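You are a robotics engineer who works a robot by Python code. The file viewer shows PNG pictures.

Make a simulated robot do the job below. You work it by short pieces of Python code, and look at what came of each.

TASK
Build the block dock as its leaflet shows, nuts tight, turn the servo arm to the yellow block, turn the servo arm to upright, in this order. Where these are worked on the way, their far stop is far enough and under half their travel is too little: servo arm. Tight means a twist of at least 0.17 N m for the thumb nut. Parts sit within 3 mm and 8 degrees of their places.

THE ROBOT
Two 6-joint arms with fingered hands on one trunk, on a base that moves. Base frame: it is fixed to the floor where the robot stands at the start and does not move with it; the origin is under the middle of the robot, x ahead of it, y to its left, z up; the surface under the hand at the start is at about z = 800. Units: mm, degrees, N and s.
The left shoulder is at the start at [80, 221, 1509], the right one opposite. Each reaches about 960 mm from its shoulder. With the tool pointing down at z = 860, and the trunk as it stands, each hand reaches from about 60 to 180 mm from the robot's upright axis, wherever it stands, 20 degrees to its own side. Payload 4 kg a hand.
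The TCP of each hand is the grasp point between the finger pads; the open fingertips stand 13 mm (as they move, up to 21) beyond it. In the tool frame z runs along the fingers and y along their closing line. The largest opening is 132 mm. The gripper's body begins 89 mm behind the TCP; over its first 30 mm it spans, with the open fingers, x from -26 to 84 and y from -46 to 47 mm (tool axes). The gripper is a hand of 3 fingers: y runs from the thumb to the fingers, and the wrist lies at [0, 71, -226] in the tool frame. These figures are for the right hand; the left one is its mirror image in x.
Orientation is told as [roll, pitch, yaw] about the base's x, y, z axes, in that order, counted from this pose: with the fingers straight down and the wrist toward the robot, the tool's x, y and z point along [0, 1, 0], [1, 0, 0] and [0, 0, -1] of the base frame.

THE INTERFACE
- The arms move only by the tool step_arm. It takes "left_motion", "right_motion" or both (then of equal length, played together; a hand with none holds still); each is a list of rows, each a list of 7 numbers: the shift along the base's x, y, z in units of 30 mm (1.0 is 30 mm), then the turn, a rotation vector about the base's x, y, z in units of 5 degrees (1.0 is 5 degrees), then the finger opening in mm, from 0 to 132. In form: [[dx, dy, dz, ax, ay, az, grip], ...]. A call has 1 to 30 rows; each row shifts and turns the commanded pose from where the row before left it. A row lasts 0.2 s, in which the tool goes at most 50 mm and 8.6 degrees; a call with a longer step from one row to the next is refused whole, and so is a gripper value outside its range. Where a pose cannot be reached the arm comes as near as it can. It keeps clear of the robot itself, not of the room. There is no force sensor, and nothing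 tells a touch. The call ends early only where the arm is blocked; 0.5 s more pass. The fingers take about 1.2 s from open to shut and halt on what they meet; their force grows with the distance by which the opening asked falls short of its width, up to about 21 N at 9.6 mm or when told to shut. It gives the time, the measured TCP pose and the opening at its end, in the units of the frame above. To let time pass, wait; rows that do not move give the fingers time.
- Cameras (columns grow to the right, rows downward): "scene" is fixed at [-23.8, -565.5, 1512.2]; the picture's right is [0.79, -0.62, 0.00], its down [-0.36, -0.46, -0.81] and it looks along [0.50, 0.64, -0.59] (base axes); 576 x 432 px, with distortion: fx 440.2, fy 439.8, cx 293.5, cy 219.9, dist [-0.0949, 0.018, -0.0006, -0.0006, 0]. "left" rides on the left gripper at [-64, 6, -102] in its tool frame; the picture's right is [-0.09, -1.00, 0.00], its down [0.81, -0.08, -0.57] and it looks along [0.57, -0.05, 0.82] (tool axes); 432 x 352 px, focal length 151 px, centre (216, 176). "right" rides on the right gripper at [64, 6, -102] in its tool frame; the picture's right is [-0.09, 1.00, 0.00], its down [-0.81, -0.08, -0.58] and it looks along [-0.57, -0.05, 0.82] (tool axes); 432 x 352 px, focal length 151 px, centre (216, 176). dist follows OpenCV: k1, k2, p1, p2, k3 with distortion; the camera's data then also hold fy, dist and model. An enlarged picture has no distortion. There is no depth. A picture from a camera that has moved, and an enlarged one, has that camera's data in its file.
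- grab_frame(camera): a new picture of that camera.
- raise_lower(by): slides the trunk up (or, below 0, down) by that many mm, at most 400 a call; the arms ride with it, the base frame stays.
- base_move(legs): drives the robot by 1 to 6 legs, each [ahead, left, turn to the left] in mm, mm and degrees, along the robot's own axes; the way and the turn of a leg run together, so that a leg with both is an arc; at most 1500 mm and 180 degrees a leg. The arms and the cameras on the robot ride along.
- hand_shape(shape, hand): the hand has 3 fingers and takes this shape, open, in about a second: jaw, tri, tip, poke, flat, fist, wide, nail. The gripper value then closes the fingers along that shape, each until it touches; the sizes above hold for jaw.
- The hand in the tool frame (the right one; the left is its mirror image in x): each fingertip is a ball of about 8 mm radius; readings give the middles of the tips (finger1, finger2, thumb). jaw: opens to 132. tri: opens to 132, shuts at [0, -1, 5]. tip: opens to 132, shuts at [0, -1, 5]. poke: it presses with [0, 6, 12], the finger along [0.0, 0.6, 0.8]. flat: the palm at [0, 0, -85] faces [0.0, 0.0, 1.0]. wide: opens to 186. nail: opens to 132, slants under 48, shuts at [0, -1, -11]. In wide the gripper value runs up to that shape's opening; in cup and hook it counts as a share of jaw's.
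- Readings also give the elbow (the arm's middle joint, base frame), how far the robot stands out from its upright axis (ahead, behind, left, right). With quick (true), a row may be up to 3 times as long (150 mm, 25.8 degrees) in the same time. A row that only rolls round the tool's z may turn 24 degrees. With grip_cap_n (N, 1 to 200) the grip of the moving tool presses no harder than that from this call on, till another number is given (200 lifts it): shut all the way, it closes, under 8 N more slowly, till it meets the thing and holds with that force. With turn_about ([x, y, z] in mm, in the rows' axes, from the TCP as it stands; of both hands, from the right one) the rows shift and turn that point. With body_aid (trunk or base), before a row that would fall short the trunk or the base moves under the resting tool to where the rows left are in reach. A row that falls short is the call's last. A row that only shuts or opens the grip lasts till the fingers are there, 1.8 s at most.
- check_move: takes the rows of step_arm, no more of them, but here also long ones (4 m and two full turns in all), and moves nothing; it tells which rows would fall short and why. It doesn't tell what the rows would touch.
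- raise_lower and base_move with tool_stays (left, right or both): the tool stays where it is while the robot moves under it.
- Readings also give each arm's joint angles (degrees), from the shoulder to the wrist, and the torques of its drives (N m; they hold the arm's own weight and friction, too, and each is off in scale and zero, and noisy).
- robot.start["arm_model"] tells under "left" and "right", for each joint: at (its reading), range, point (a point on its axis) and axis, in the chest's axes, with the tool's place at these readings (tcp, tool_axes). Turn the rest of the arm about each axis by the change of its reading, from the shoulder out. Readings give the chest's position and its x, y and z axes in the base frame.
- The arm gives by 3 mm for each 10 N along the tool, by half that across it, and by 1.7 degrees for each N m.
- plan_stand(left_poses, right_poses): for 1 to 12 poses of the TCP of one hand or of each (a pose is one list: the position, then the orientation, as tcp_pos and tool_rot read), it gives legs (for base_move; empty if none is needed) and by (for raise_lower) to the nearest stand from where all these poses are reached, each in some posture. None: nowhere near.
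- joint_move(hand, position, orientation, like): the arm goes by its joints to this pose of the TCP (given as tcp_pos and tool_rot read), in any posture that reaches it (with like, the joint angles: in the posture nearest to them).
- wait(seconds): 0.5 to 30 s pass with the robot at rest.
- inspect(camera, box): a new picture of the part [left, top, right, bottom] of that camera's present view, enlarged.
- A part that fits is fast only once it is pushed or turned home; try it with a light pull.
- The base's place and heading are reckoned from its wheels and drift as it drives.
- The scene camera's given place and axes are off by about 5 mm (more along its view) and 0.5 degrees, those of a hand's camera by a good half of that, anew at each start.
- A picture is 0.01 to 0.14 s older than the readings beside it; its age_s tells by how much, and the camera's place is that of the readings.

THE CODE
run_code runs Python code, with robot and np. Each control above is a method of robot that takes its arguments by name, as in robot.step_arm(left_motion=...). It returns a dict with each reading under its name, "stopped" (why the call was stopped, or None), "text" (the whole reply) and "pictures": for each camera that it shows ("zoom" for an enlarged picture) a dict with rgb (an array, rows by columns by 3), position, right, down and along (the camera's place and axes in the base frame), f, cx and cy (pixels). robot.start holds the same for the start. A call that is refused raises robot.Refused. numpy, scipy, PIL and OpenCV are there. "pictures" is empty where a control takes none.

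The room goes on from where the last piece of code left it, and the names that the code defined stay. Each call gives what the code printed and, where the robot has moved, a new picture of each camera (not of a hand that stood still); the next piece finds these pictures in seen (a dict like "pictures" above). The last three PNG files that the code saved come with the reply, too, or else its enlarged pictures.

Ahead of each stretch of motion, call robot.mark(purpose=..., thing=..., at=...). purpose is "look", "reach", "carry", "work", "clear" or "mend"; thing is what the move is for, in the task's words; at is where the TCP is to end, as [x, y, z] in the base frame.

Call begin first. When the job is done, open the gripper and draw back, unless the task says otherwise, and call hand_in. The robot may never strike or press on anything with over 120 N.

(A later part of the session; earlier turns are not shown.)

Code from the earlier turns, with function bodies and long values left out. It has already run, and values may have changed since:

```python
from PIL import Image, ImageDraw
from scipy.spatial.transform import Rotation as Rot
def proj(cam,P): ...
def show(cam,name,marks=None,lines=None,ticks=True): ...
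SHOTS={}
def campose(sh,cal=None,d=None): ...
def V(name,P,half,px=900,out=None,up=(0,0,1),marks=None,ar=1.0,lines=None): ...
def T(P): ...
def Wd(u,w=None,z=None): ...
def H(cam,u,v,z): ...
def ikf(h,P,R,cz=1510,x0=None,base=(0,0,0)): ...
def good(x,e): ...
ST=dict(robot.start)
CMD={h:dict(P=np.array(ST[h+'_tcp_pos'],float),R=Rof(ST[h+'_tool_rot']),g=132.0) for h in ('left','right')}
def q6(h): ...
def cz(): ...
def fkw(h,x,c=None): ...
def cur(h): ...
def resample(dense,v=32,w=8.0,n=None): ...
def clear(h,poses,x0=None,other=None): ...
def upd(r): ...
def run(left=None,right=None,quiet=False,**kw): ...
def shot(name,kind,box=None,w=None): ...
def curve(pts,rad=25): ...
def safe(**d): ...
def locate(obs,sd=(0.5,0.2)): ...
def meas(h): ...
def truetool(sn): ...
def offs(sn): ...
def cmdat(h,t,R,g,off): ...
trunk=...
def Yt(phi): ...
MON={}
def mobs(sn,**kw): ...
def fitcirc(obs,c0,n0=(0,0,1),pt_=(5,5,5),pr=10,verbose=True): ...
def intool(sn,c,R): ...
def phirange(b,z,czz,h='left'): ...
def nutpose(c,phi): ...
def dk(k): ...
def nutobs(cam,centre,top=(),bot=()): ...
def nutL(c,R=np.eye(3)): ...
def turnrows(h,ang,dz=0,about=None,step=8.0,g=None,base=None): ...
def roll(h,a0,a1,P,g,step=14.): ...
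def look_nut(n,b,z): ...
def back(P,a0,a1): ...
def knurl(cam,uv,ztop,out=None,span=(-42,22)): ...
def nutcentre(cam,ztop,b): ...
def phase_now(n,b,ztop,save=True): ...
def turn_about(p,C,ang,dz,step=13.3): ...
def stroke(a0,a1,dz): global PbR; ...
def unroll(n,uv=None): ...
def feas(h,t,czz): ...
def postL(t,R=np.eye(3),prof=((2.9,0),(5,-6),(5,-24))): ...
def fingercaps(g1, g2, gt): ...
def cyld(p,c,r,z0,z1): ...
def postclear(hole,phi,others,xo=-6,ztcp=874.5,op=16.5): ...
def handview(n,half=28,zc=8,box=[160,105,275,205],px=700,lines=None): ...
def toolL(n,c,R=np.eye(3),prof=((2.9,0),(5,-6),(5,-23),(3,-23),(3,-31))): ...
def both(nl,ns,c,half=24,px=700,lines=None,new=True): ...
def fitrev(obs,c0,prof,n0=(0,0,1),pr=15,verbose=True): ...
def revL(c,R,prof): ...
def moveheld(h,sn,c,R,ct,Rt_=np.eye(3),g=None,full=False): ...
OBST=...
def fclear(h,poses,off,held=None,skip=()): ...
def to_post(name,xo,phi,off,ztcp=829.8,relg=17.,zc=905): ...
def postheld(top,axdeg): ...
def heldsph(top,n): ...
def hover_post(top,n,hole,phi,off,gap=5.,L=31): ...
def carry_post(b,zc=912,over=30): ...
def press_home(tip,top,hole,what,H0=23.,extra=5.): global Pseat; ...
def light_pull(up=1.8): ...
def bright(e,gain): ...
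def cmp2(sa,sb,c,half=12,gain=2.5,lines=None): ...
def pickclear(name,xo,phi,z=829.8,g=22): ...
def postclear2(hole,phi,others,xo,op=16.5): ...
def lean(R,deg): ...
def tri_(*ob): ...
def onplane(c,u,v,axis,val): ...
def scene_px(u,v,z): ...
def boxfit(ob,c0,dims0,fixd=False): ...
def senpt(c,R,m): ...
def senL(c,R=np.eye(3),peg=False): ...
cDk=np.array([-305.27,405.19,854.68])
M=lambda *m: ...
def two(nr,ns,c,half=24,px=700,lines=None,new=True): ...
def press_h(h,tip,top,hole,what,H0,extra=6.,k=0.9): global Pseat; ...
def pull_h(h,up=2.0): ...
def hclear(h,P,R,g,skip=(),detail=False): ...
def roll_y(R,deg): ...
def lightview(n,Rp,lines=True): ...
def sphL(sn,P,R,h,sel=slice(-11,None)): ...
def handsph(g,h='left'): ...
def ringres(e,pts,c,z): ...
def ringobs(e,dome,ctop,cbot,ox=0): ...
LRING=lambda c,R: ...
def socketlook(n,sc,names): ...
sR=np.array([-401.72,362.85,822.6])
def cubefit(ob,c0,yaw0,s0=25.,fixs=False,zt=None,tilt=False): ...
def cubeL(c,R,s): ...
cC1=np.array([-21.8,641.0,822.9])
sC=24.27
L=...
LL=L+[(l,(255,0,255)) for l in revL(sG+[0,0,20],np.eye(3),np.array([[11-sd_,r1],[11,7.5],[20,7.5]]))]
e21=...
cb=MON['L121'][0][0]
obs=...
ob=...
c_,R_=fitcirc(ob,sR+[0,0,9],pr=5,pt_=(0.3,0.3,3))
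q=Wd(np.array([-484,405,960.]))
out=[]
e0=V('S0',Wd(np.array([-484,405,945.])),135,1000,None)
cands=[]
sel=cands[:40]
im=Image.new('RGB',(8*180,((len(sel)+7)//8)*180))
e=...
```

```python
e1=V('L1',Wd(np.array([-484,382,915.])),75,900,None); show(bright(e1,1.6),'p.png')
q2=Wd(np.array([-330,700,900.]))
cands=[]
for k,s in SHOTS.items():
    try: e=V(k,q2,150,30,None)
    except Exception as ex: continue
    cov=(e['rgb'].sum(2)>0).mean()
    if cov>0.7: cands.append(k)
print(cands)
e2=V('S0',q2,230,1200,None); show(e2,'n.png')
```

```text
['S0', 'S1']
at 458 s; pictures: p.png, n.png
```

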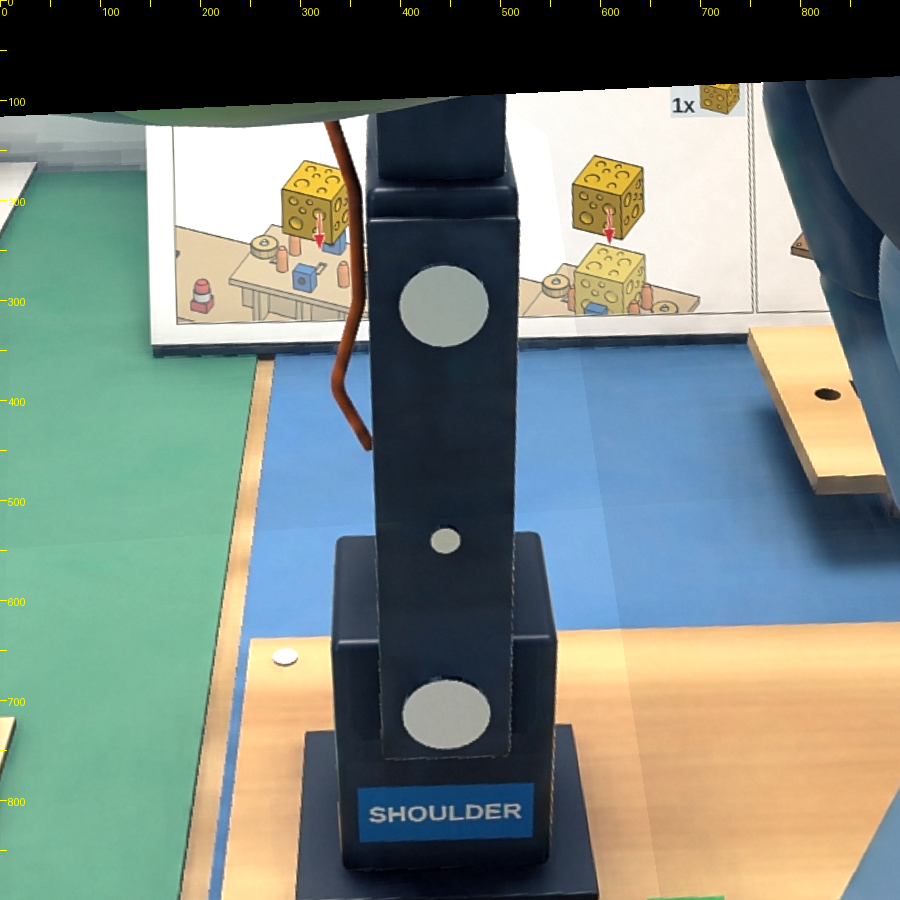

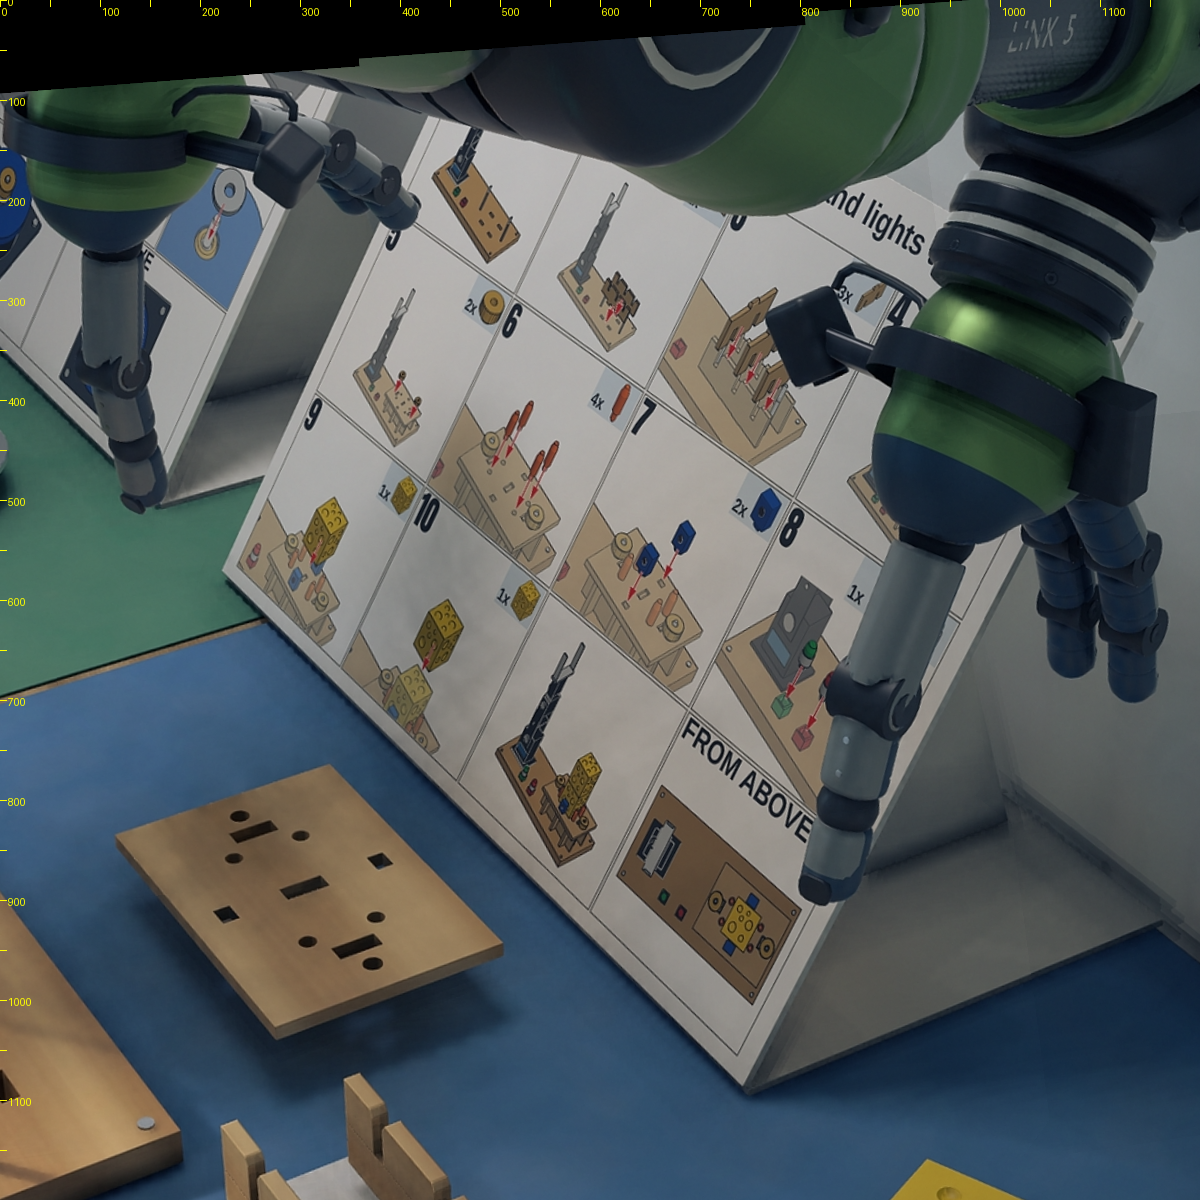

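```python
shot('S89','scene',[385,255,505,322],w=60); shot('R26','right')
P,Rt=truetool('R26')
e_s2=V('S89',Wd(np.array([0,787,823.])),50,800,None); e_r1=V('R26',Wd(cC1),48,800,None,up=-Rt[:,0]); e_r2=V('R26',Wd(np.array([0,787,823.])),50,800,None)
show(bright(e_s2,1.1),'p.png'); show(bright(e_r1,1.1),'n.png',lines=cubeL(cC1,Rot.from_euler('z',24,degrees=True).as_matrix(),sC)); show(bright(e_r2,1.2),'m.png')
```

```text
at 458 s; pictures: p.png, n.png, m.png
```

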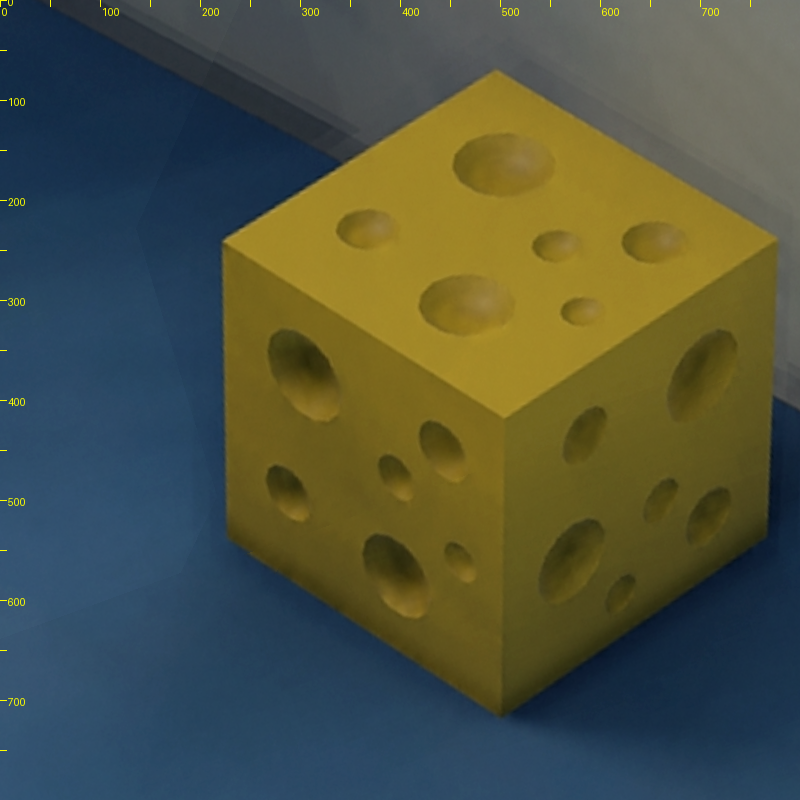

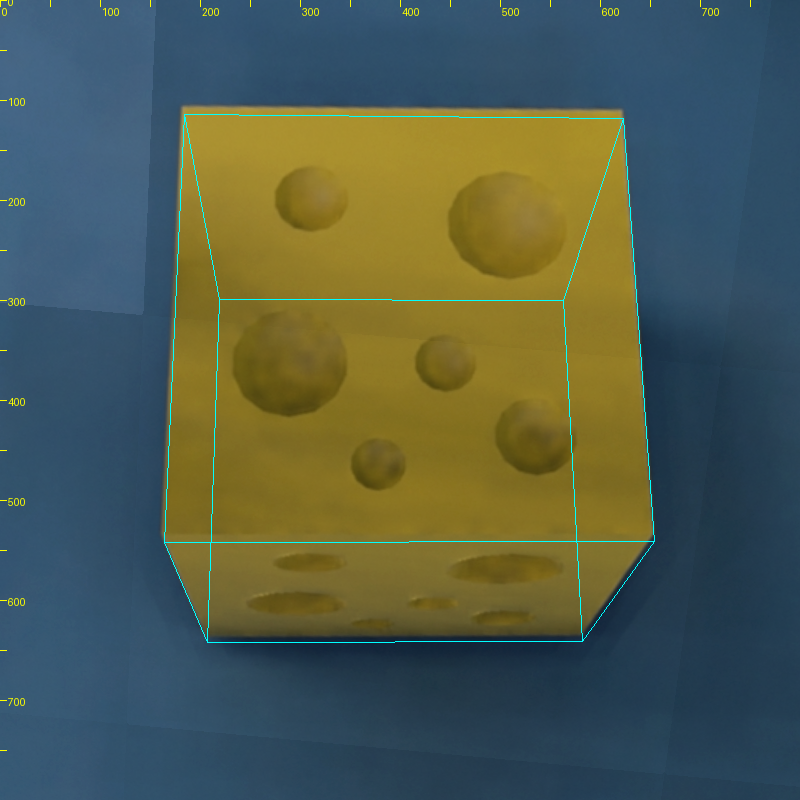

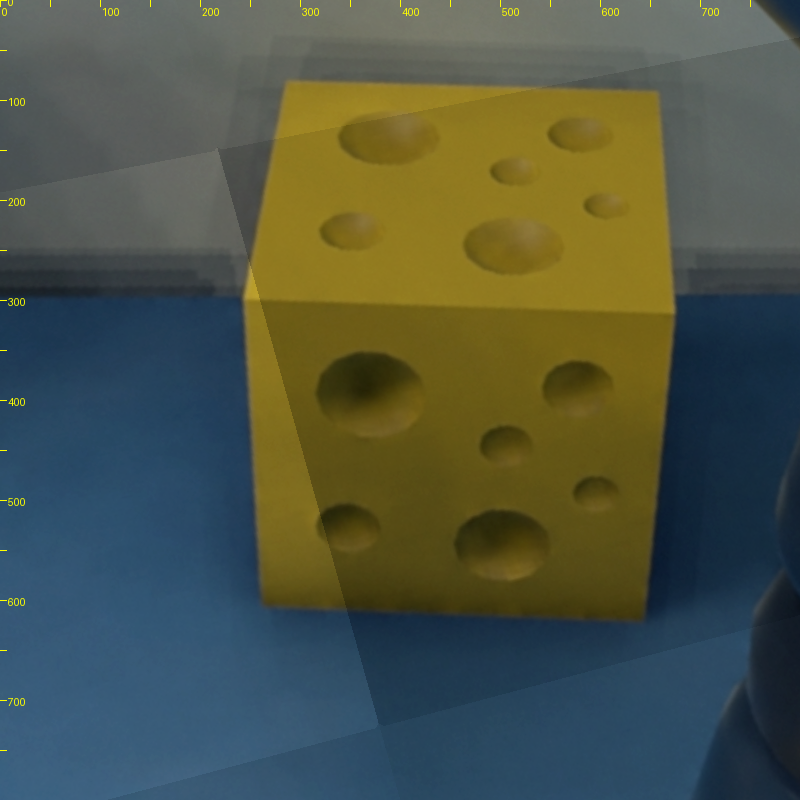

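```python
ob1=[(e_r1,181,106,(-1,1,1)),(e_r1,623,110,(1,1,1)),(e_r1,162,535,(-1,-1,1)),(e_r1,653,534,(1,-1,1)),(e_r1,206,637,(-1,-1,-1)),(e_r1,582,636,(1,-1,-1))]
for m in [(-1,1,1),(1,1,1),(-1,-1,1)]: print(m,proj(e_r1,[Wd(cC1+Rot.from_euler('z',24,degrees=True).as_matrix()@np.array(m)*sC)])[0].round(0))
c1r,R1r,_=cubefit(ob1,cC1,24,s0=sC,fixs=True,tilt=True)
ob2=[(e_s2,503,418,(1,-1,1)),(e_s2,222,241,(-1,-1,1)),(e_s2,778,240,(1,1,1)),(e_s2,497,70,(-1,1,1)),(e_s2,228,538,(-1,-1,-1)),(e_s2,501,717,(1,-1,-1)),(e_s2,768,536,(1,1,-1))]
cC2,RC2,s2=cubefit(ob2,np.array([8,795,823.]),-3,zt=(798.6,0.3))
ob2r=[(e_r2,245,299,(-1,-1,1)),(e_r2,675,313,(1,-1,1)),(e_r2,262,605,(-1,-1,-1)),(e_r2,645,620,(1,-1,-1)),(e_r2,287,81,(-1,1,1)),(e_r2,658,91,(1,1,1))]
cubefit(ob2r,cC2,-3,zt=(798.6,1.0))
print(robot.start['arm_model']['left'])
```

```text
(-1, 1, 1) [184. 115.]
(1, 1, 1) [623. 119.]
(-1, -1, 1) [164. 543.]
centre [-22.18 641.4  823.83] yaw 23.97 tilt [-0.02 -0.12] half 24.27 sd [0.1  0.15 0.38 0.18 0.   0.24 0.24] res [0.09, 0.05, 0.09, 0.08, 0.02, 0.04]
centre [  8.   796.66 822.82] yaw -3.85 tilt [ 0. -0.] half 24.22 sd [0.26 0.3  0.3  0.2  0.06 0.01 0.01] res [0.12, 0.11, 0.08, 0.01, 0.07, 0.09, 0.12]
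centre [  8.15 798.19 822.89] yaw -3.69 tilt [ 0. -0.] half 24.29 sd [0.1  1.15 0.87 0.17 0.14 0.01 0.01] res [0.07, 0.05, 0.13, 0.16, 0.06, 0.01]
{'at': [0.01, 36.52, 0.0, 58.5, 0.01, -106.21, 0.04], 'range': [[-107.0, 107.0], [-66.0, 124.0], [0.0, 0.0], [2.0, 147.0], [-164.0, 164.0], [-115.0, 115.0], [-172.0, 172.0]], 'point': [[73.7, 220.5, 104.1], [74.1, 220.5, 0.5], [141.4, 220.5, -89.7], [328.9, 220.6, -277.3], [441.3, 220.6, -305.1], [672.9, 220.6, -283.8], [659.6, 220.6, -352.5]], 'axis': [[-0.0039, -0.0002, 1.0], [0.0001, -1.0, -0.0002], [0.0, 0.0, 0.0], [0.0001, -1.0, -0.0002], [-0.9958, -0.0001, -0.0914], [0.0001, -1.0, 0.0], [0.1902, 0.0, 0.9817]], 'slides': [False, False, False, False, False, False, False], 'tcp': [720.6, 220.7, -515.4], 'tool_axes': [[-0.0008, 1.0, 0.0002], [0.8743, 0.0006, 0.4853], [0.4853, 0.0006, -0.8743]]}
at 458 s; pictures: none, as the robot has not moved
```

```python
print(H(e_r2,50,297,798.5),H(e_r2,750,293,798.5),H(e_s2,50,5,798.5),H(e_s2,340,162,798.5))
shot('S90','scene',[330,250,576,432],w=128)
ew=V('S90',Wd(np.array([150,800,500.])),420,1000,None); show(bright(ew,1.2),'p.png')
ew2=V('R26',Wd(np.array([50,850,780.])),300,900,None); show(bright(ew2,1.2),'n.png')
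```

```text
[-52.9071775  842.94150395 798.5       ] [ 54.06610182 842.99950071 798.5       ] [-110.62883148  841.31477729  798.5       ] [-57.78974396 841.31415777 798.5       ]
at 458 s; pictures: p.png, n.png
```

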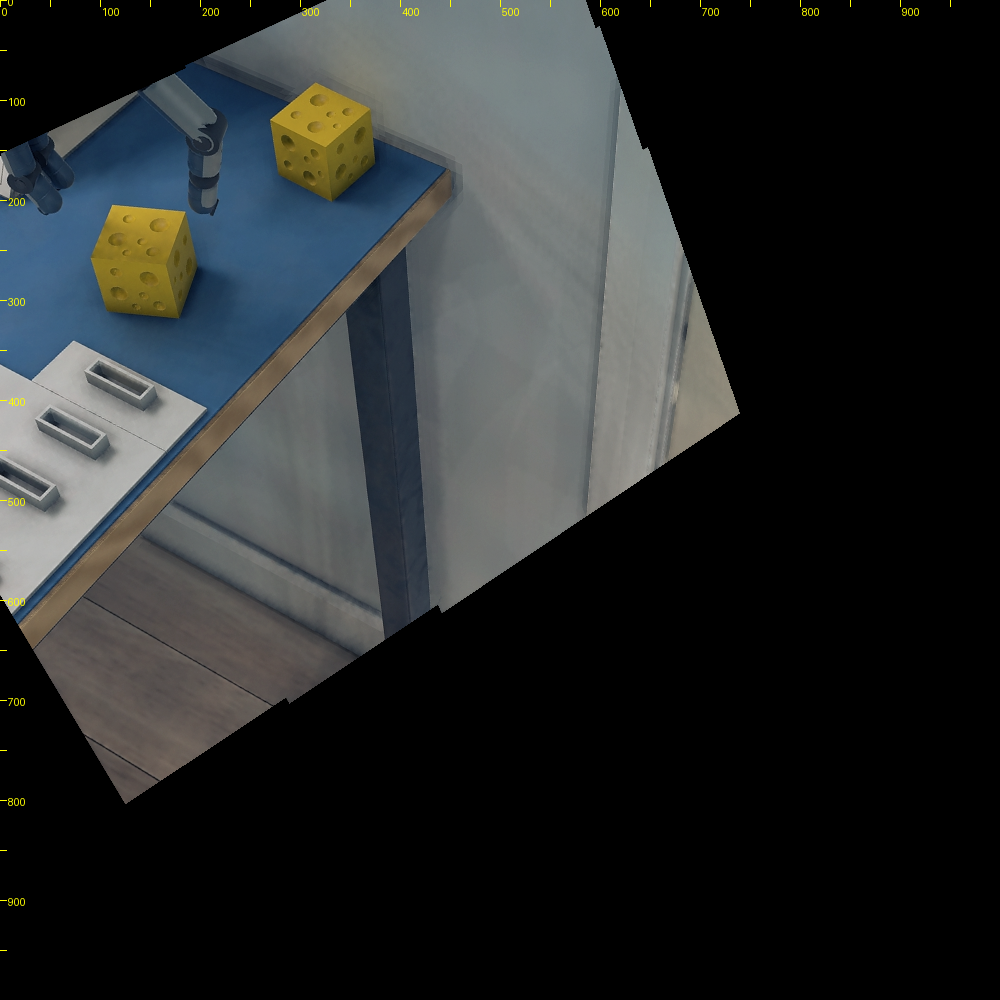

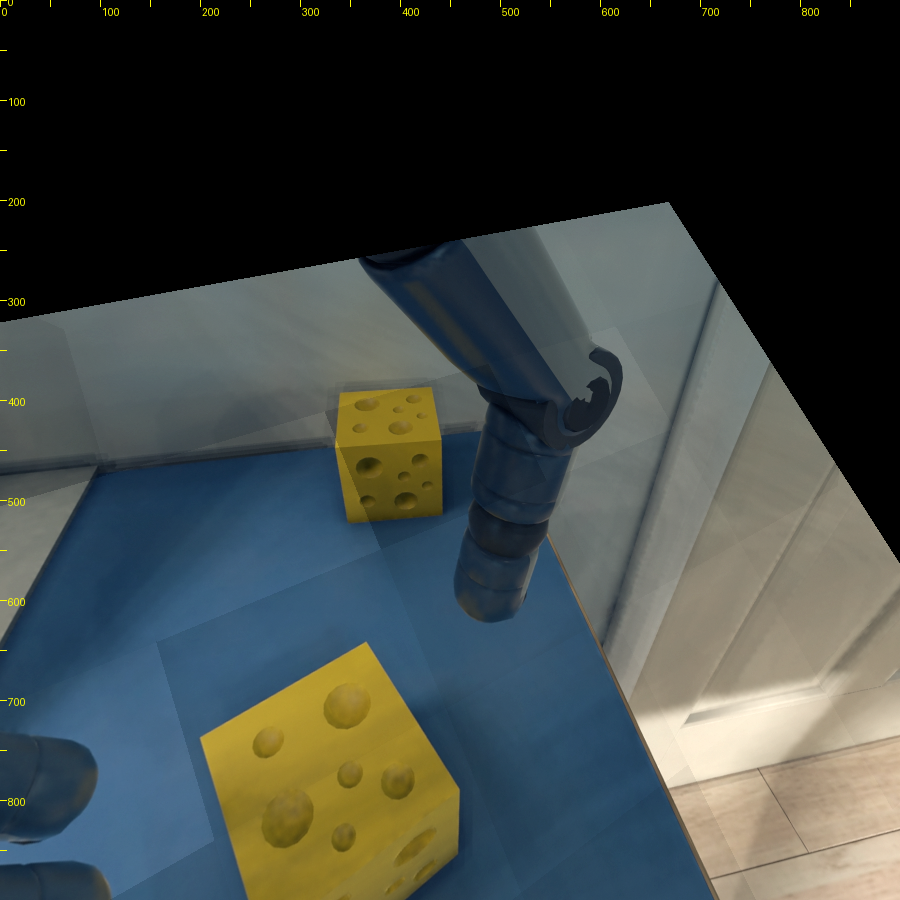

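```python
print('skirting foot',H(ew,145,540,0),H(ew,355,655,0))
print('door foot',H(ew2,670,788,0),H(ew2,895,733,0))
print('frame edge',onplane(ew,617,95,1,900),onplane(ew2,715,285,1,900),onplane(ew,617,95,1,940),onplane(ew2,715,285,1,940),onplane(ew,617,95,1,980),onplane(ew2,715,285,1,980))
```

```text
skirting foot [-382.86674985  832.95980188    0.        ] [-69.28596925 834.0223429    0.        ]
door foot [431.21499798 854.09168968   0.        ] [883.52970371 858.26920855   0.        ]
frame edge [180.74166542 900.         864.6917022 ] [250.23699724 900.         860.2147865 ] [161.17539288 940.         829.42642829] [281.82078301 940.         844.04839462] [141.60912034 980.         794.16115437] [313.40456879 980.         827.88200273]
at 458 s; pictures: none, as the robot has not moved
```

```python
def Rw(deg): return Rot.from_rotvec(Wd(np.array([0,1.,0]))*np.radians(deg)).as_matrix()   # about +w: +deg turns 'up' toward +u
print(T(Rw(30)@np.array([0,0,1.])))
def tryik(h,t,R,czz,seeds=None):
    best=None
    for x0 in [None]+(seeds or []):
        x,e=ikf(h,Wd(np.array(t,float)),R,czz,x0)
        if good(x,e): return x.round(0).astype(int).tolist()
        best=x
    return None
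cT1=cDk+[0,0,sC]; cT2=cDk+[0,0,3*sC]
for czz in (1581,1540,1500,1460,1420,1380):
    print('cz',czz)
    print('  c1 pick',tryik('right',cC1+[0,0,17],Yt(114),czz,[q6('right')]),'place',tryik('right',cT1+[0,0,17],Yt(180.6),czz),'hi',tryik('right',cT1+[0,0,55],Yt(180.6),czz))
    for tl in (15,25):
        print('  c2 tilt',tl,'pick',tryik('right',cC2+[0,0,10],roll_y(Yt(86.2),-tl),czz,[q6('right')]),'place180',tryik('right',cT2+[0,0,10],roll_y(Yt(180.6),-tl),czz),'hi',tryik('right',cT2+[0,0,40],roll_y(Yt(180.6),-tl),czz),'place90',tryik('right',cT2+[0,0,10],roll_y(Yt(90.6),-tl),czz))
    for phi in (0,180):
        for b0 in (50,65):
            print('  servo',phi,b0,[tryik('left',[-484+84*np.sin(np.radians(th)),405,861+84*np.cos(np.radians(th))],Rw(th-b0)@Yt(phi),czz,[q6('left'),[10,30,30,0,-60,150],[10,30,30,0,-60,-150]]) for th in (0,35,70)])
```

```text
[0.5       0.        0.8660254]
cz 1581
  c1 pick None place [-50, 28, 42, -43, -62, -94] hi [-50, 25, 55, -40, -68, -100]
  c2 tilt 15 pick None place180 [-47, 15, 69, -36, -59, -97] hi [-47, 14, 76, -34, -63, -100] place90 None
  c2 tilt 25 pick None place180 [-45, 10, 74, -35, -50, -92] hi [-45, 9, 80, -32, -54, -96] place90 None
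  servo 0 50 [None, None, [-8, 21, 51, -24, -109, -4]]
  servo 0 65 [None, None, [-1, 23, 51, -16, -110, -16]]
  servo 180 50 [None, [19, 7, 78, 38, -64, 137], [-3, -3, 82, -8, -35, 161]]
  servo 180 65 [None, [25, 14, 65, 50, -71, 134], [6, -1, 82, 17, -44, 145]]
cz 1540
  c1 pick [-11, 37, 24, -42, -72, -66] place [-50, 25, 56, -40, -69, -101] hi [-50, 23, 65, -38, -75, -105]
  c2 tilt 15 pick None place180 [-47, 14, 78, -34, -65, -101] hi [-47, 14, 83, -33, -69, -104] place90 [-51, 40, 35, -26, -109, -16]
  c2 tilt 25 pick None place180 [-45, 8, 82, -32, -56, -97] hi [-45, 8, 88, -30, -60, -100] place90 [-55, 38, 37, -32, -109, -9]
  servo 0 50 [None, None, None]
  servo 0 65 [None, None, None]
  servo 180 50 [[33, 31, 40, 61, -84, 133], [19, 6, 86, 36, -69, 141], [-3, -5, 91, -7, -42, 160]]
  servo 180 65 [None, [25, 12, 75, 48, -76, 140], [6, -2, 90, 16, -50, 148]]
cz 1500
  c1 pick [-11, 29, 45, -40, -82, -75] place [-50, 23, 65, -38, -75, -106] hi [-50, 22, 72, -37, -80, -110]
  c2 tilt 15 pick None place180 [-47, 14, 85, -32, -70, -105] hi [-47, 14, 89, -32, -75, -108] place90 None
  c2 tilt 25 pick None place180 [-45, 8, 89, -30, -61, -101] hi [-45, 9, 94, -28, -66, -104] place90 None
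  servo 0 50 [None, None, None]
  servo 0 65 [None, None, None]
  servo 180 50 [[33, 27, 53, 60, -89, 141], [19, 6, 93, 35, -75, 145], [-3, -6, 99, -6, -49, 159]]
  servo 180 65 [None, [25, 12, 82, 47, -81, 145], [6, -3, 98, 14, -57, 150]]
cz 1460
  c1 pick [-11, 27, 57, -40, -89, -81] place [-50, 22, 73, -37, -80, -110] hi [-50, 23, 79, -37, -85, -114]
  c2 tilt 15 pick None place180 [-47, 14, 91, -31, -76, -109] hi [-47, 15, 94, -31, -80, -111] place90 None
  c2 tilt 25 pick None place180 [-45, 9, 95, -28, -67, -105] hi [-45, 10, 99, -27, -71, -107] place90 None
  servo 0 50 [None, None, None]
  servo 0 65 [None, None, None]
  servo 180 50 [[33, 25, 63, 60, -93, 148], [19, 7, 99, 34, -80, 149], [-3, -6, 105, -5, -56, 158]]
  servo 180 65 [[35, 35, 39, 69, -95, 144], [25, 12, 89, 46, -86, 150], [6, -3, 104, 13, -63, 152]]
cz 1420
  c1 pick [-11, 25, 66, -40, -95, -86] place [-50, 23, 79, -37, -86, -114] hi [-50, 24, 84, -37, -90, -118]
  c2 tilt 15 pick None place180 [-47, 15, 96, -31, -81, -112] hi [-47, 17, 99, -30, -85, -115] place90 None
  c2 tilt 25 pick None place180 [-45, 10, 101, -27, -73, -108] hi [-45, 11, 104, -26, -77, -110] place90 None
  servo 0 50 [None, None, None]
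  servo 0 65 [None, None, None]
  servo 180 50 [[33, 25, 70, 61, -96, 154], [19, 8, 104, 34, -86, 153], [-3, -5, 111, -5, -62, 157]]
  servo 180 65 [[35, 31, 52, 70, -98, 153], [25, 12, 94, 46, -90, 155], [6, -2, 110, 13, -70, 153]]
cz 1380
  c1 pick [-11, 25, 73, -40, -100, -90] place [-50, 24, 84, -37, -91, -118] hi [-50, 25, 88, -37, -95, -121]
  c2 tilt 15 pick None place180 [-47, 17, 100, -30, -87, -115] hi [-47, 19, 103, -30, -91, -118] place90 None
  c2 tilt 25 pick [-5, 43, 38, -46, -85, -46] place180 [-45, 12, 105, -26, -79, -111] hi [-45, 13, 108, -26, -83, -113] place90 None
  servo 0 50 [None, None, None]
  servo 0 65 [None, None, None]
  servo 180 50 [[33, 25, 77, 62, -100, 160], [19, 10, 109, 34, -91, 156], [-3, -4, 117, -5, -69, 157]]
  servo 180 65 [[35, 30, 61, 71, -101, 160], [25, 14, 99, 46, -94, 159], [6, 0, 115, 12, -76, 155]]
at 458 s; pictures: none, as the robot has not moved
```

```python
for czz in (1460,1430,1400,1380,1360):
    print(czz,[(tl,tryik('right',cC2+[0,0,8],roll_y(Yt(86.2),-tl),czz,[q6('right')])) for tl in (20,25,30,35,40)])
for t,phi,b in [([-545,300,975],150,30),([-540,310,975],180,35),([-560,330,990],180,45),([-545,405,996],180,50),([-560,360,1000],180,50)]:
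    print(t,phi,b,[tryik('left',t,Rw(-b)@Yt(phi),czz,[[20,20,50,50,-70,130]]) for czz in (1582,1490,1400)])
for czz in (1400,):
    for h,t,R in [('right',cT1+[0,0,17],Yt(180.6)),('right',cT2+[0,0,10],roll_y(Yt(180.6),-30)),('right',cC2+[0,0,8],roll_y(Yt(86.2),-30)),('left',[-484,405,945],Rw(-50)@Yt(180)),('left',[-405,405,890],Rw(20)@Yt(180))]:
        x=tryik(h,t,R,czz,[q6(h),[20,20,50,50,-70,130]])
        if x: print(h,x,[T(p).round(0).tolist() for p in fkw(h,np.array(x,float))[2]] )
```

```text
1460 [(20, None), (25, None), (30, None), (35, None), (40, None)]
1430 [(20, None), (25, None), (30, [-6, 50, 12, -52, -71, -28]), (35, [-7, 42, 26, -54, -73, -28]), (40, [-8, 39, 31, -57, -72, -24])]
1400 [(20, None), (25, [-5, 46, 29, -47, -80, -42]), (30, [-6, 41, 36, -49, -80, -39]), (35, [-7, 37, 41, -52, -79, -36]), (40, [-8, 34, 44, -55, -77, -32])]
1380 [(20, [-5, 48, 28, -44, -84, -47]), (25, [-5, 43, 37, -46, -84, -46]), (30, [-6, 39, 43, -49, -83, -43]), (35, [-7, 36, 47, -52, -82, -40]), (40, [-8, 33, 50, -55, -80, -35])]
1360 [(20, [-5, 46, 37, -44, -88, -51]), (25, [-5, 41, 44, -46, -87, -49]), (30, [-6, 38, 49, -49, -86, -47]), (35, [-7, 35, 52, -51, -84, -43]), (40, [-8, 32, 55, -54, -82, -39])]
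[-545, 300, 975] 150 30 [[44, 23, 57, 55, -104, 99], [44, 21, 76, 60, -113, 114], None]
[-540, 310, 975] 180 35 [[43, 19, 63, 51, -90, 128], [43, 18, 81, 52, -100, 141], [43, 20, 93, 55, -109, 152]]
[-560, 330, 990] 180 45 [[43, 32, 41, 55, -91, 126], [43, 27, 65, 57, -102, 142], [43, 28, 79, 60, -109, 155]]
[-545, 405, 996] 180 50 [None, [37, 35, 50, 60, -95, 144], [37, 34, 67, 62, -102, 158]]
[-560, 360, 1000] 180 50 [None, [41, 33, 55, 60, -100, 144], [41, 32, 71, 63, -107, 157]]
right [-50, 23, 82, -37, -88, -116] [[183.0, 147.0, 1687.0], [183.0, 147.0, 1583.0], [14.0, 212.0, 1253.0], [-94.0, 254.0, 1244.0], [-304.0, 335.0, 1305.0], [-304.0, 380.0, 1251.0]]
right [-44, 8, 105, -25, -71, -107] [[183.0, 147.0, 1687.0], [183.0, 147.0, 1583.0], [103.0, 188.0, 1217.0], [0.0, 241.0, 1225.0], [-190.0, 338.0, 1316.0], [-217.0, 383.0, 1270.0]]
right [-6, 41, 36, -49, -80, -39] [[183.0, 147.0, 1687.0], [183.0, 147.0, 1583.0], [67.0, 396.0, 1325.0], [26.0, 485.0, 1263.0], [-70.0, 691.0, 1211.0], [-23.0, 714.0, 1164.0]]
left [33, 25, 74, 61, -98, 157] [[-234.0, 4.0, 1687.0], [-234.0, 4.0, 1583.0], [-386.0, 123.0, 1259.0], [-476.0, 193.0, 1239.0], [-657.0, 334.0, 1275.0], [-616.0, 379.0, 1241.0]]
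left [-3, -4, 114, -5, -66, 157] [[-234.0, 4.0, 1687.0], [-234.0, 4.0, 1583.0], [-238.0, 15.0, 1206.0], [-270.0, 126.0, 1208.0], [-330.0, 336.0, 1288.0], [-348.0, 382.0, 1238.0]]
at 458 s; pictures: none, as the robot has not moved
```

```python
OBST['red']=(sR,7.5,812,842.6); OBST.pop('lr',None)
a=cur('left'); offL=np.array([0.3,0,0.])
tW=np.array([-562,335,985.]); RW=Rw(-45)@Yt(180)
pts=[a,cmdat('left',[-399,345,850],a[1],132,offL),cmdat('left',[-408,315,885],lean(Yt(18),9),132,offL),
     cmdat('left',[-450,268,915],Rw(-5)@lean(Yt(65),14),132,offL),cmdat('left',[-495,268,940],Rw(-15)@lean(Yt(115),8),132,offL),
     cmdat('left',[-540,298,968],Rw(-33)@Yt(158),132,offL),cmdat('left',tW,RW,132,offL)]
dense=curve(pts,rad=[8,20,30,30,30])
pl=resample(dense,v=40,w=8.3); print(len(pl))
xs=clear('left',pl); print([x.round(0).astype(int).tolist() for x in xs[::3]])
print([hclear('left',T(p[0]),p[1],70,skip=('red','green')) for p in pl])
print(hclear('left',tW,RW,132))
print(safe(left=pl))
```

```text
25
left 25 rows {'servo': -8, 'leaf': 203, 'low': 818, 'arm': 277} end q [ 43.  34.  36.  55. -89. 124.] BAD [(4, [15.0, 1.0, 82.0, 2.0, -114.0, 3.0], np.float64(0.0)), (5, [17.0, 1.0, 84.0, 6.0, -114.0, 9.0], np.float64(0.0)), (6, [20.0, 0.0, 85.0, 9.0, -115.0, 15.0], np.float64(0.0))]
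[[5, 12, 58, -9, -103, -14], [12, 2, 80, -1, -113, -3], [20, 0, 85, 9, -115, 15], [26, 2, 85, 20, -116, 35], [32, 6, 80, 32, -115, 55], [37, 12, 72, 42, -112, 75], [41, 19, 62, 51, -105, 94], [43, 26, 50, 55, -97, 112], [43, 34, 36, 55, -89, 124]]
[(12.1, 'fork'), (11.0, 'fork'), (9.5, 'brack'), (5.5, 'brack'), (8.2, 'brack'), (20.2, 'brack'), (34.3, 'brack'), (45.2, 'fork'), (42.6, 'fork'), (27.3, 'fork'), (14.9, 'fork'), (10.6, 'fork'), (10.6, 'fork'), (21.4, 'fork'), (38.4, 'fork'), (41.1, 'fork'), (23.2, 'fork'), (8.3, 'fork'), (-2.6, 'fork'), (9.0, 'fork'), (22.7, 'fork'), (32.9, 'upper'), (44.6, 'upper'), (52.2, 'upper'), (55.4, 'upper')]
(54.7, 'upper')
left hand would fall short: row 10 (row 10: joint 5 at its end (1 is at the shoulder); short by 5.0 mm and 3.0 degrees; another posture of the arm reaches the last pose; with body_aid the robot looks for a place from which the rows are in reach)
left fingertips at the last pose, as now bent (base frame): [[494.0, 450.0, 991.0], [488.0, 434.0, 1008.0], [477.0, 441.0, 995.0]]
False
at 458 s; pictures: scene
```

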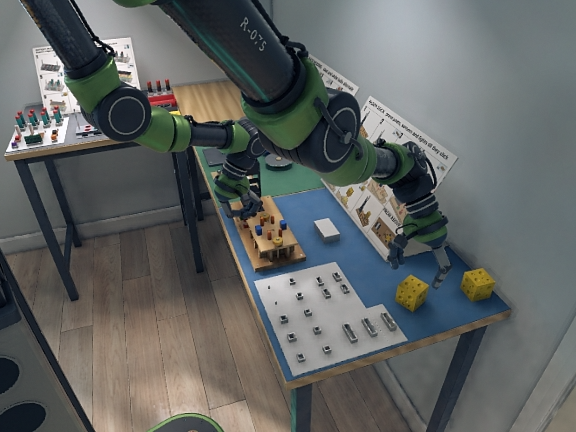

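```python
def Ru(deg): return Rot.from_rotvec(Wd(np.array([1.,0,0]))*np.radians(deg)).as_matrix()   # +deg turns 'up' toward -w
print(T(Ru(30)@np.array([0,0,1.])))
pts=[a,cmdat('left',[-398,345,852],a[1],132,offL),cmdat('left',[-400,318,885],Ru(12)@Yt(16),132,offL),
     cmdat('left',[-432,280,915],Ru(22)@Yt(62),132,offL),cmdat('left',[-490,272,940],Ru(20)@Rw(-14)@Yt(112),132,offL),
     cmdat('left',[-546,296,968],Ru(9)@Rw(-32)@Yt(155),132,offL),cmdat('left',tW,RW,132,offL)]
dense=curve(pts,rad=[8,20,30,30,30])
pl=[cmdat('left',[-399.5,345.5,838],a[1],132,offL),cmdat('left',[-398.5,345,852],a[1],132,offL)]
pl+=resample(curve([pl[-1]]+pts[2:],rad=[20,30,30,30]),v=40,w=8.4); print(len(pl))
xs=clear('left',pl); print([x.round(0).astype(int).tolist() for x in xs[::3]])
print([hclear('left',T(p[0]),p[1],70,skip=('red','green')) for p in pl])
print(safe(left=pl))
```

```text
[-0.        -0.5        0.8660254]
27
left 27 rows {'servo': -4, 'leaf': 202, 'low': 817, 'arm': 275} end q [ 43.  34.  36.  55. -89. 124.] BAD [(9, [31.0, -2.0, 87.0, 25.0, -113.0, 12.0], np.float64(0.0)), (10, [34.0, -1.0, 86.0, 30.0, -114.0, 17.0], np.float64(0.0)), (11, [37.0, 0.0, 84.0, 34.0, -115.0, 23.0], np.float64(0.0))]
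[[5, 12, 57, -9, -102, -14], [10, 3, 77, -4, -109, -14], [21, -2, 85, 11, -111, -2], [31, -2, 87, 25, -113, 12], [39, 2, 81, 39, -116, 29], [45, 8, 73, 51, -115, 50], [46, 14, 65, 58, -110, 74], [46, 22, 55, 60, -102, 96], [44, 30, 43, 57, -93, 117]]
[(11.8, 'fork'), (11.9, 'deck'), (11.6, 'fork'), (13.7, 'fork'), (8.8, 'brack'), (14.8, 'brack'), (17.1, 'brack'), (30.8, 'brack'), (41.6, 'fork'), (53.8, 'fork'), (52.4, 'fork'), (45.2, 'fork'), (43.9, 'fork'), (45.2, 'fork'), (52.3, 'fork'), (63.8, 'fork'), (60.0, 'fork'), (42.6, 'fork'), (27.8, 'fork'), (15.1, 'fork'), (15.0, 'fork'), (21.9, 'fork'), (31.2, 'fork'), (40.6, 'upper'), (48.8, 'upper'), (53.4, 'upper'), (55.4, 'upper')]
left hand would fall short: row 13 (row 13: joint 5 at its end (1 is at the shoulder); short by 5.0 mm and 3.0 degrees; another posture of the arm reaches the last pose; with body_aid the robot looks for a place from which the rows are in reach)
left fingertips at the last pose, as now bent (base frame): [[494.0, 449.0, 991.0], [488.0, 433.0, 1008.0], [477.0, 441.0, 995.0]]
False
at 458 s; pictures: scene
```

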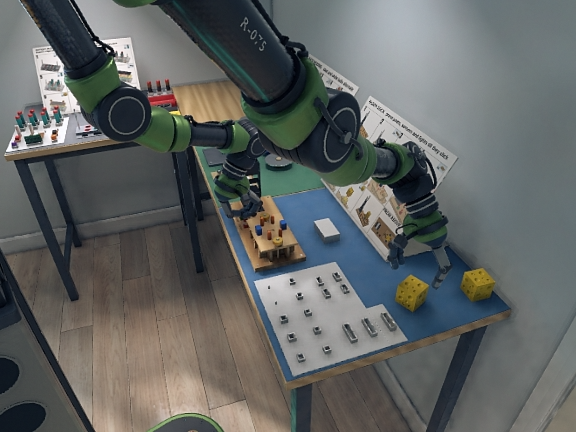

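```python
def jpath(h,qs,g,n=60):
    from scipy.interpolate import PchipInterpolator as PI
    qs=np.array(qs,float); s=np.r_[0,np.cumsum(np.linalg.norm(np.diff(qs,axis=0),axis=1))]
    f=PI(s,qs); return [(lambda r:(r[0],r[1],float(g)))(fkw(h,f(t))) for t in np.linspace(0,s[-1],n)]
p1=cmdat('left',[-398.5,345,852],a[1],132,offL); p2=cmdat('left',[-400,316,885],Ru(14)@Yt(18),132,offL); pe=cmdat('left',tW,RW,132,offL)
x1,_=ikf('left',p1[0],p1[1],cz(),q6('left')); x2,_=ikf('left',p2[0],p2[1],cz(),x1); xe,_=ikf('left',pe[0],pe[1],cz(),[43,34,36,55,-89,124])
print(x1.round(0),x2.round(0),xe.round(0))
best=None
for t,R in [([-455,275,925],Ru(20)@Rw(6)@Yt(85)),([-465,270,930],Ru(18)@Yt(100)),([-470,268,935],Ru(20)@Rw(-4)@Yt(110))]:
    pm=cmdat('left',t,R,132,offL); xm,e=ikf('left',pm[0],pm[1],cz(),(x2+xe)/2)
    d=jpath('left',[x1,x2,xm,xe],132); d[0]=p1; d[-1]=pe
    pl=[cmdat('left',[-399.5,345.5,838],a[1],132,offL),p1]+resample(d,v=40,w=8.3)
    cl=[hclear('left',T(p[0]),p[1],70,skip=('red','green')) for p in pl]
    print(xm.round(0),len(pl),min(cl),min(cl[8:]),[T(p[0]).round(0).tolist() for p in pl[::5]])
    xs=clear('left',pl)
    if best is None or min(cl[8:])[0]>best[0]: best=(min(cl[8:])[0],pl)
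pl=best[1]; print(safe(left=pl))
```

```text
[   5.   11.   62.   -9. -106.  -15.] [  11.    0.   81.   -2. -108.  -14.] [ 43.  34.  36.  55. -89. 124.]
[  35.   -7.   93.   32. -105.   29.] 28 (7.4, 'fork') (7.4, 'fork') [[-400.0, 346.0, 838.0], [-410.0, 307.0, 896.0], [-446.0, 285.0, 920.0], [-468.0, 269.0, 923.0], [-505.0, 285.0, 922.0], [-553.0, 325.0, 966.0]]
left 28 rows {'servo': -9, 'leaf': 202, 'low': 817, 'arm': 275} end q [ 43.  34.  36.  55. -89. 124.]  []
[  39.   -4.   89.   41. -108.   40.] 28 (2.0, 'fork') (2.0, 'fork') [[-400.0, 346.0, 838.0], [-412.0, 311.0, 894.0], [-452.0, 293.0, 917.0], [-464.0, 265.0, 930.0], [-497.0, 278.0, 929.0], [-551.0, 323.0, 969.0]]
left 28 rows {'servo': -9, 'leaf': 202, 'low': 817, 'arm': 275} end q [ 43.  34.  36.  55. -89. 124.]  []
[  43.   -2.   86.   48. -108.   46.] 28 (0.1, 'fork') (0.1, 'fork') [[-400.0, 346.0, 838.0], [-412.0, 312.0, 892.0], [-453.0, 297.0, 915.0], [-471.0, 269.0, 935.0], [-492.0, 273.0, 930.0], [-550.0, 322.0, 968.0]]
left 28 rows {'servo': -9, 'leaf': 202, 'low': 817, 'arm': 275} end q [ 43.  34.  36.  55. -89. 124.]  []
True
at 458 s; pictures: scene
```

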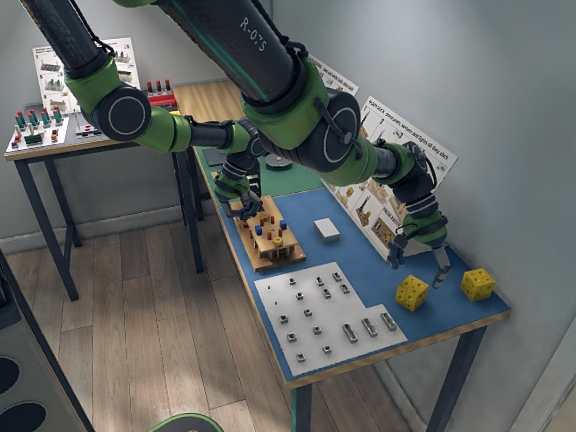

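```python
def viaq(h,t,R,x0,off): 
    p=cmdat(h,t,R,0,off); x,e=ikf(h,p[0],p[1],cz(),x0); return x
xm=viaq('left',[-450,275,922],Ru(20)@Rw(6)@Yt(78),(x2+xe)/2,offL)
xn=viaq('left',[-528,272,950],Ru(14)@Rw(-20)@Yt(148),xe,offL); print(xm.round(0),xn.round(0))
d=jpath('left',[x1,x2,xm,xn,xe],132); d[0]=p1; d[-1]=pe
pl=[cmdat('left',[-399.5,345.5,838],a[1],132,offL),p1]+resample(d,v=40,w=8.3)
cl=[hclear('left',T(p[0]),p[1],70,skip=('red','green')) for p in pl]; print(len(pl),cl)
print([T(p[0]).round(0).tolist() for p in pl[::3]])
xs=clear('left',pl); print(safe(left=pl))
```

```text
[  33.   -7.   93.   29. -106.   24.] [  49.   11.   70.   60. -102.   83.]
28 [(11.8, 'fork'), (11.9, 'deck'), (12.3, 'fork'), (18.8, 'fork'), (14.3, 'brack'), (16.6, 'brack'), (19.2, 'brack'), (26.7, 'fork'), (35.0, 'fork'), (47.5, 'fork'), (63.4, 'fork'), (58.3, 'fork'), (52.2, 'fork'), (49.3, 'fork'), (50.5, 'fork'), (54.3, 'fork'), (64.4, 'fork'), (61.0, 'fork'), (45.8, 'fork'), (36.4, 'fork'), (29.5, 'fork'), (27.6, 'fork'), (33.9, 'fork'), (41.6, 'fork'), (49.4, 'fork'), (54.8, 'upper'), (55.9, 'brack'), (55.4, 'upper')]
[[-400.0, 346.0, 838.0], [-400.0, 321.0, 879.0], [-418.0, 300.0, 903.0], [-439.0, 285.0, 916.0], [-457.0, 271.0, 924.0], [-480.0, 270.0, 931.0], [-509.0, 272.0, 942.0], [-533.0, 273.0, 952.0], [-556.0, 297.0, 966.0], [-562.0, 335.0, 985.0]]
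left 28 rows {'servo': -3, 'leaf': 202, 'low': 817, 'arm': 275} end q [ 43.  34.  36.  55. -89. 124.]  []
True
at 458 s; pictures: scene
```

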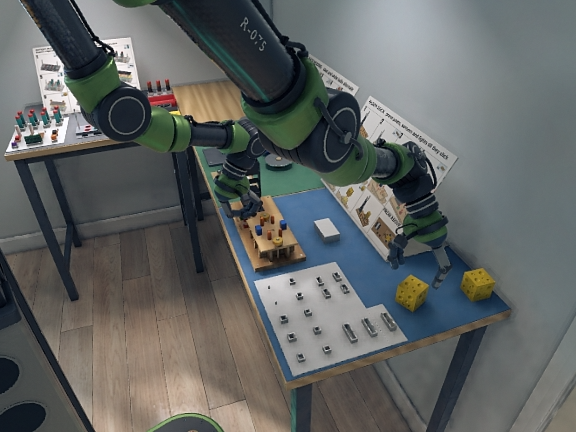

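```python
robot.mark(purpose='clear',thing='red light',at=pe[0].round(0).tolist())
run(left=pl)
r=upd(robot.hand_shape(shape='jaw',hand='left')); CMD['left']['g']=132.
shot('S91','scene',[210,110,320,280],w=80)
es=V('S91',Wd(sR+[-15,0,10]),34,900,None); show(bright(es,1.4),'n.png',lines=LL)
e=V('S91',Wd(np.array([-400,405,930.])),170,1000,None); show(bright(e,1.4),'p.png')
```

```text
left T [-563.72  336.52  982.56] err [-1.42  1.52 -2.44] [ 0.19  0.02 -0.39] rot [44.9, 0.2, 160.4] gap 0.1 cz 1581.0 t 464.5
at 465 s; pictures: scene, left, n.png, p.png
```

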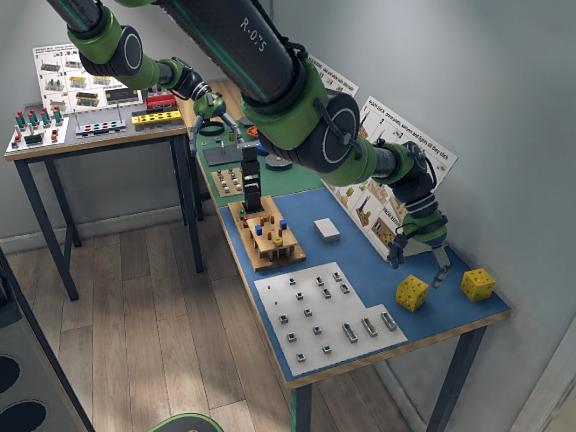

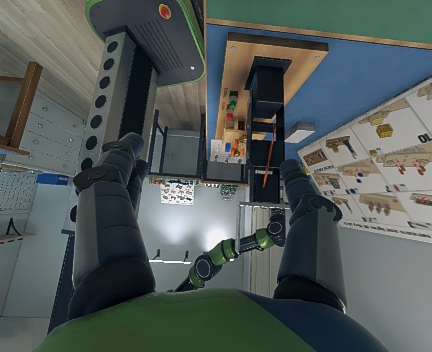

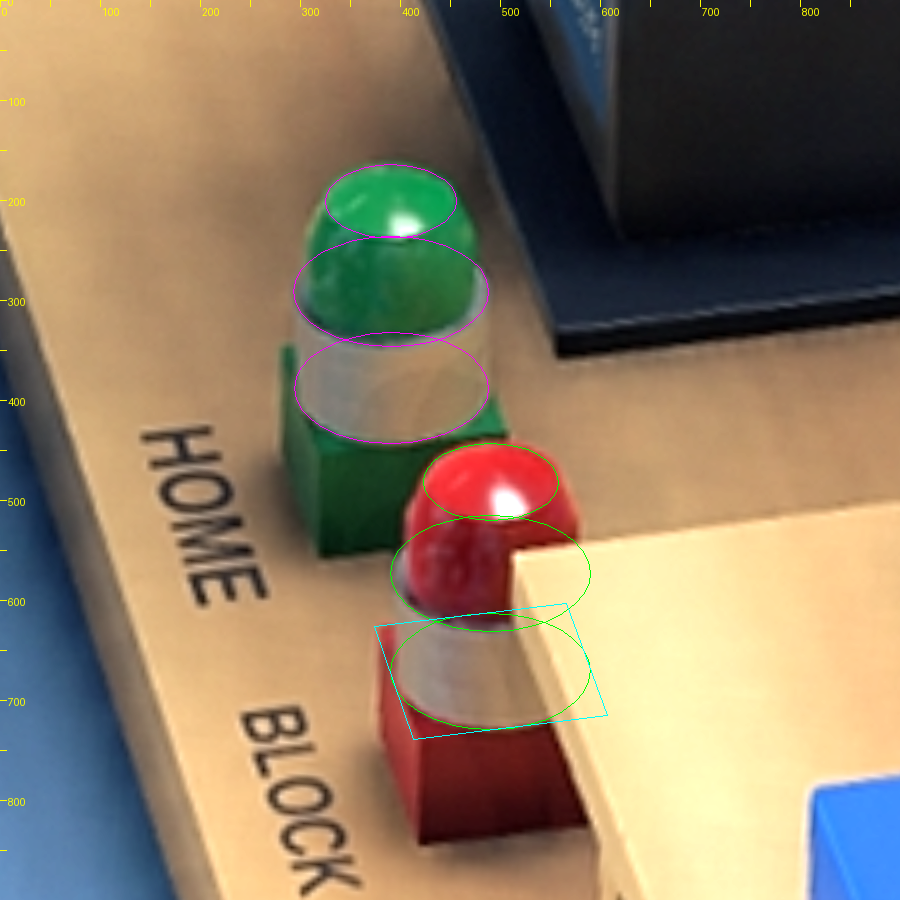

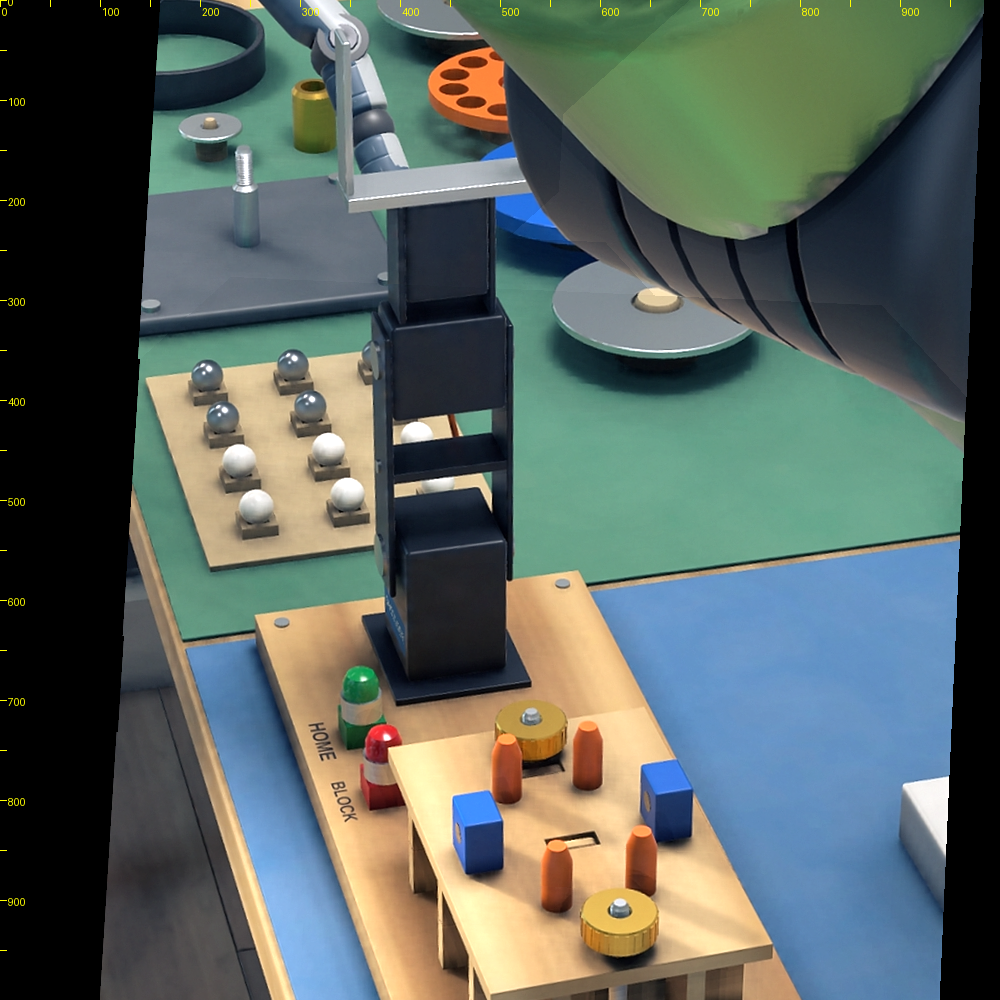

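```python
robot.mark(purpose='reach',thing='yellow block',at=Wd(cC1+[0,0,17]).round(0).tolist())
r=trunk(-181,tool_stays='both'); print(r['stopped']); print(r['text'][:200])
print(T(cur('left')[0]),T(meas('left')[0]),T(cur('right')[0]),T(meas('right')[0]),ST['left_joint angles'],ST['right_joint angles'])
shot('R27','right'); P,Rt=truetool('R27')
e_r1=V('R27',Wd(cC1),48,800,None,up=-Rt[:,0]); show(bright(e_r1,1.1),'n.png',lines=cubeL(cC1,Rot.from_euler('z',24,degrees=True).as_matrix(),sC))
```

```text
left T [-564.65  335.76  984.37] err [-2.35  0.76 -0.63] [ 0.34  0.02 -0.48] rot [44.9, 0.3, 160.6] gap 131.6 cz 1401.5 t 468.8
right T [-22.08 640.06 891.45] err [ 0.72 -3.94  6.28] [ 0.33 -1.4  -0.58] rot [0.3, 1.4, 94.5] gap 77.9 cz 1401.5 t 468.8
None
clock: 468.8
left_tcp_pos: [500.7, 423.6, 984.6]
left_tool_rot: [44.9, 0.3, 160.6]
left_finger_gap: 131.6
left_shape: jaw
left_fingertips: [[-11.1, 73.9, 5.4], [11.6, 74.0, 5.5], [-0.6, -74.8, 4.5]]
l
[-562.3  335.   985. ] [-564.65070895  335.76148184  984.37300674] [-22.8  644.   885.17] [-22.07883516 640.05697141 891.45227127] [43.0, 28.2, 0.0, 77.7, 60.3, -108.7, 154.0] [-11.6, 25.0, 0.0, 77.8, -42.6, -104.3, -93.4]
at 469 s; pictures: scene, n.png
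```

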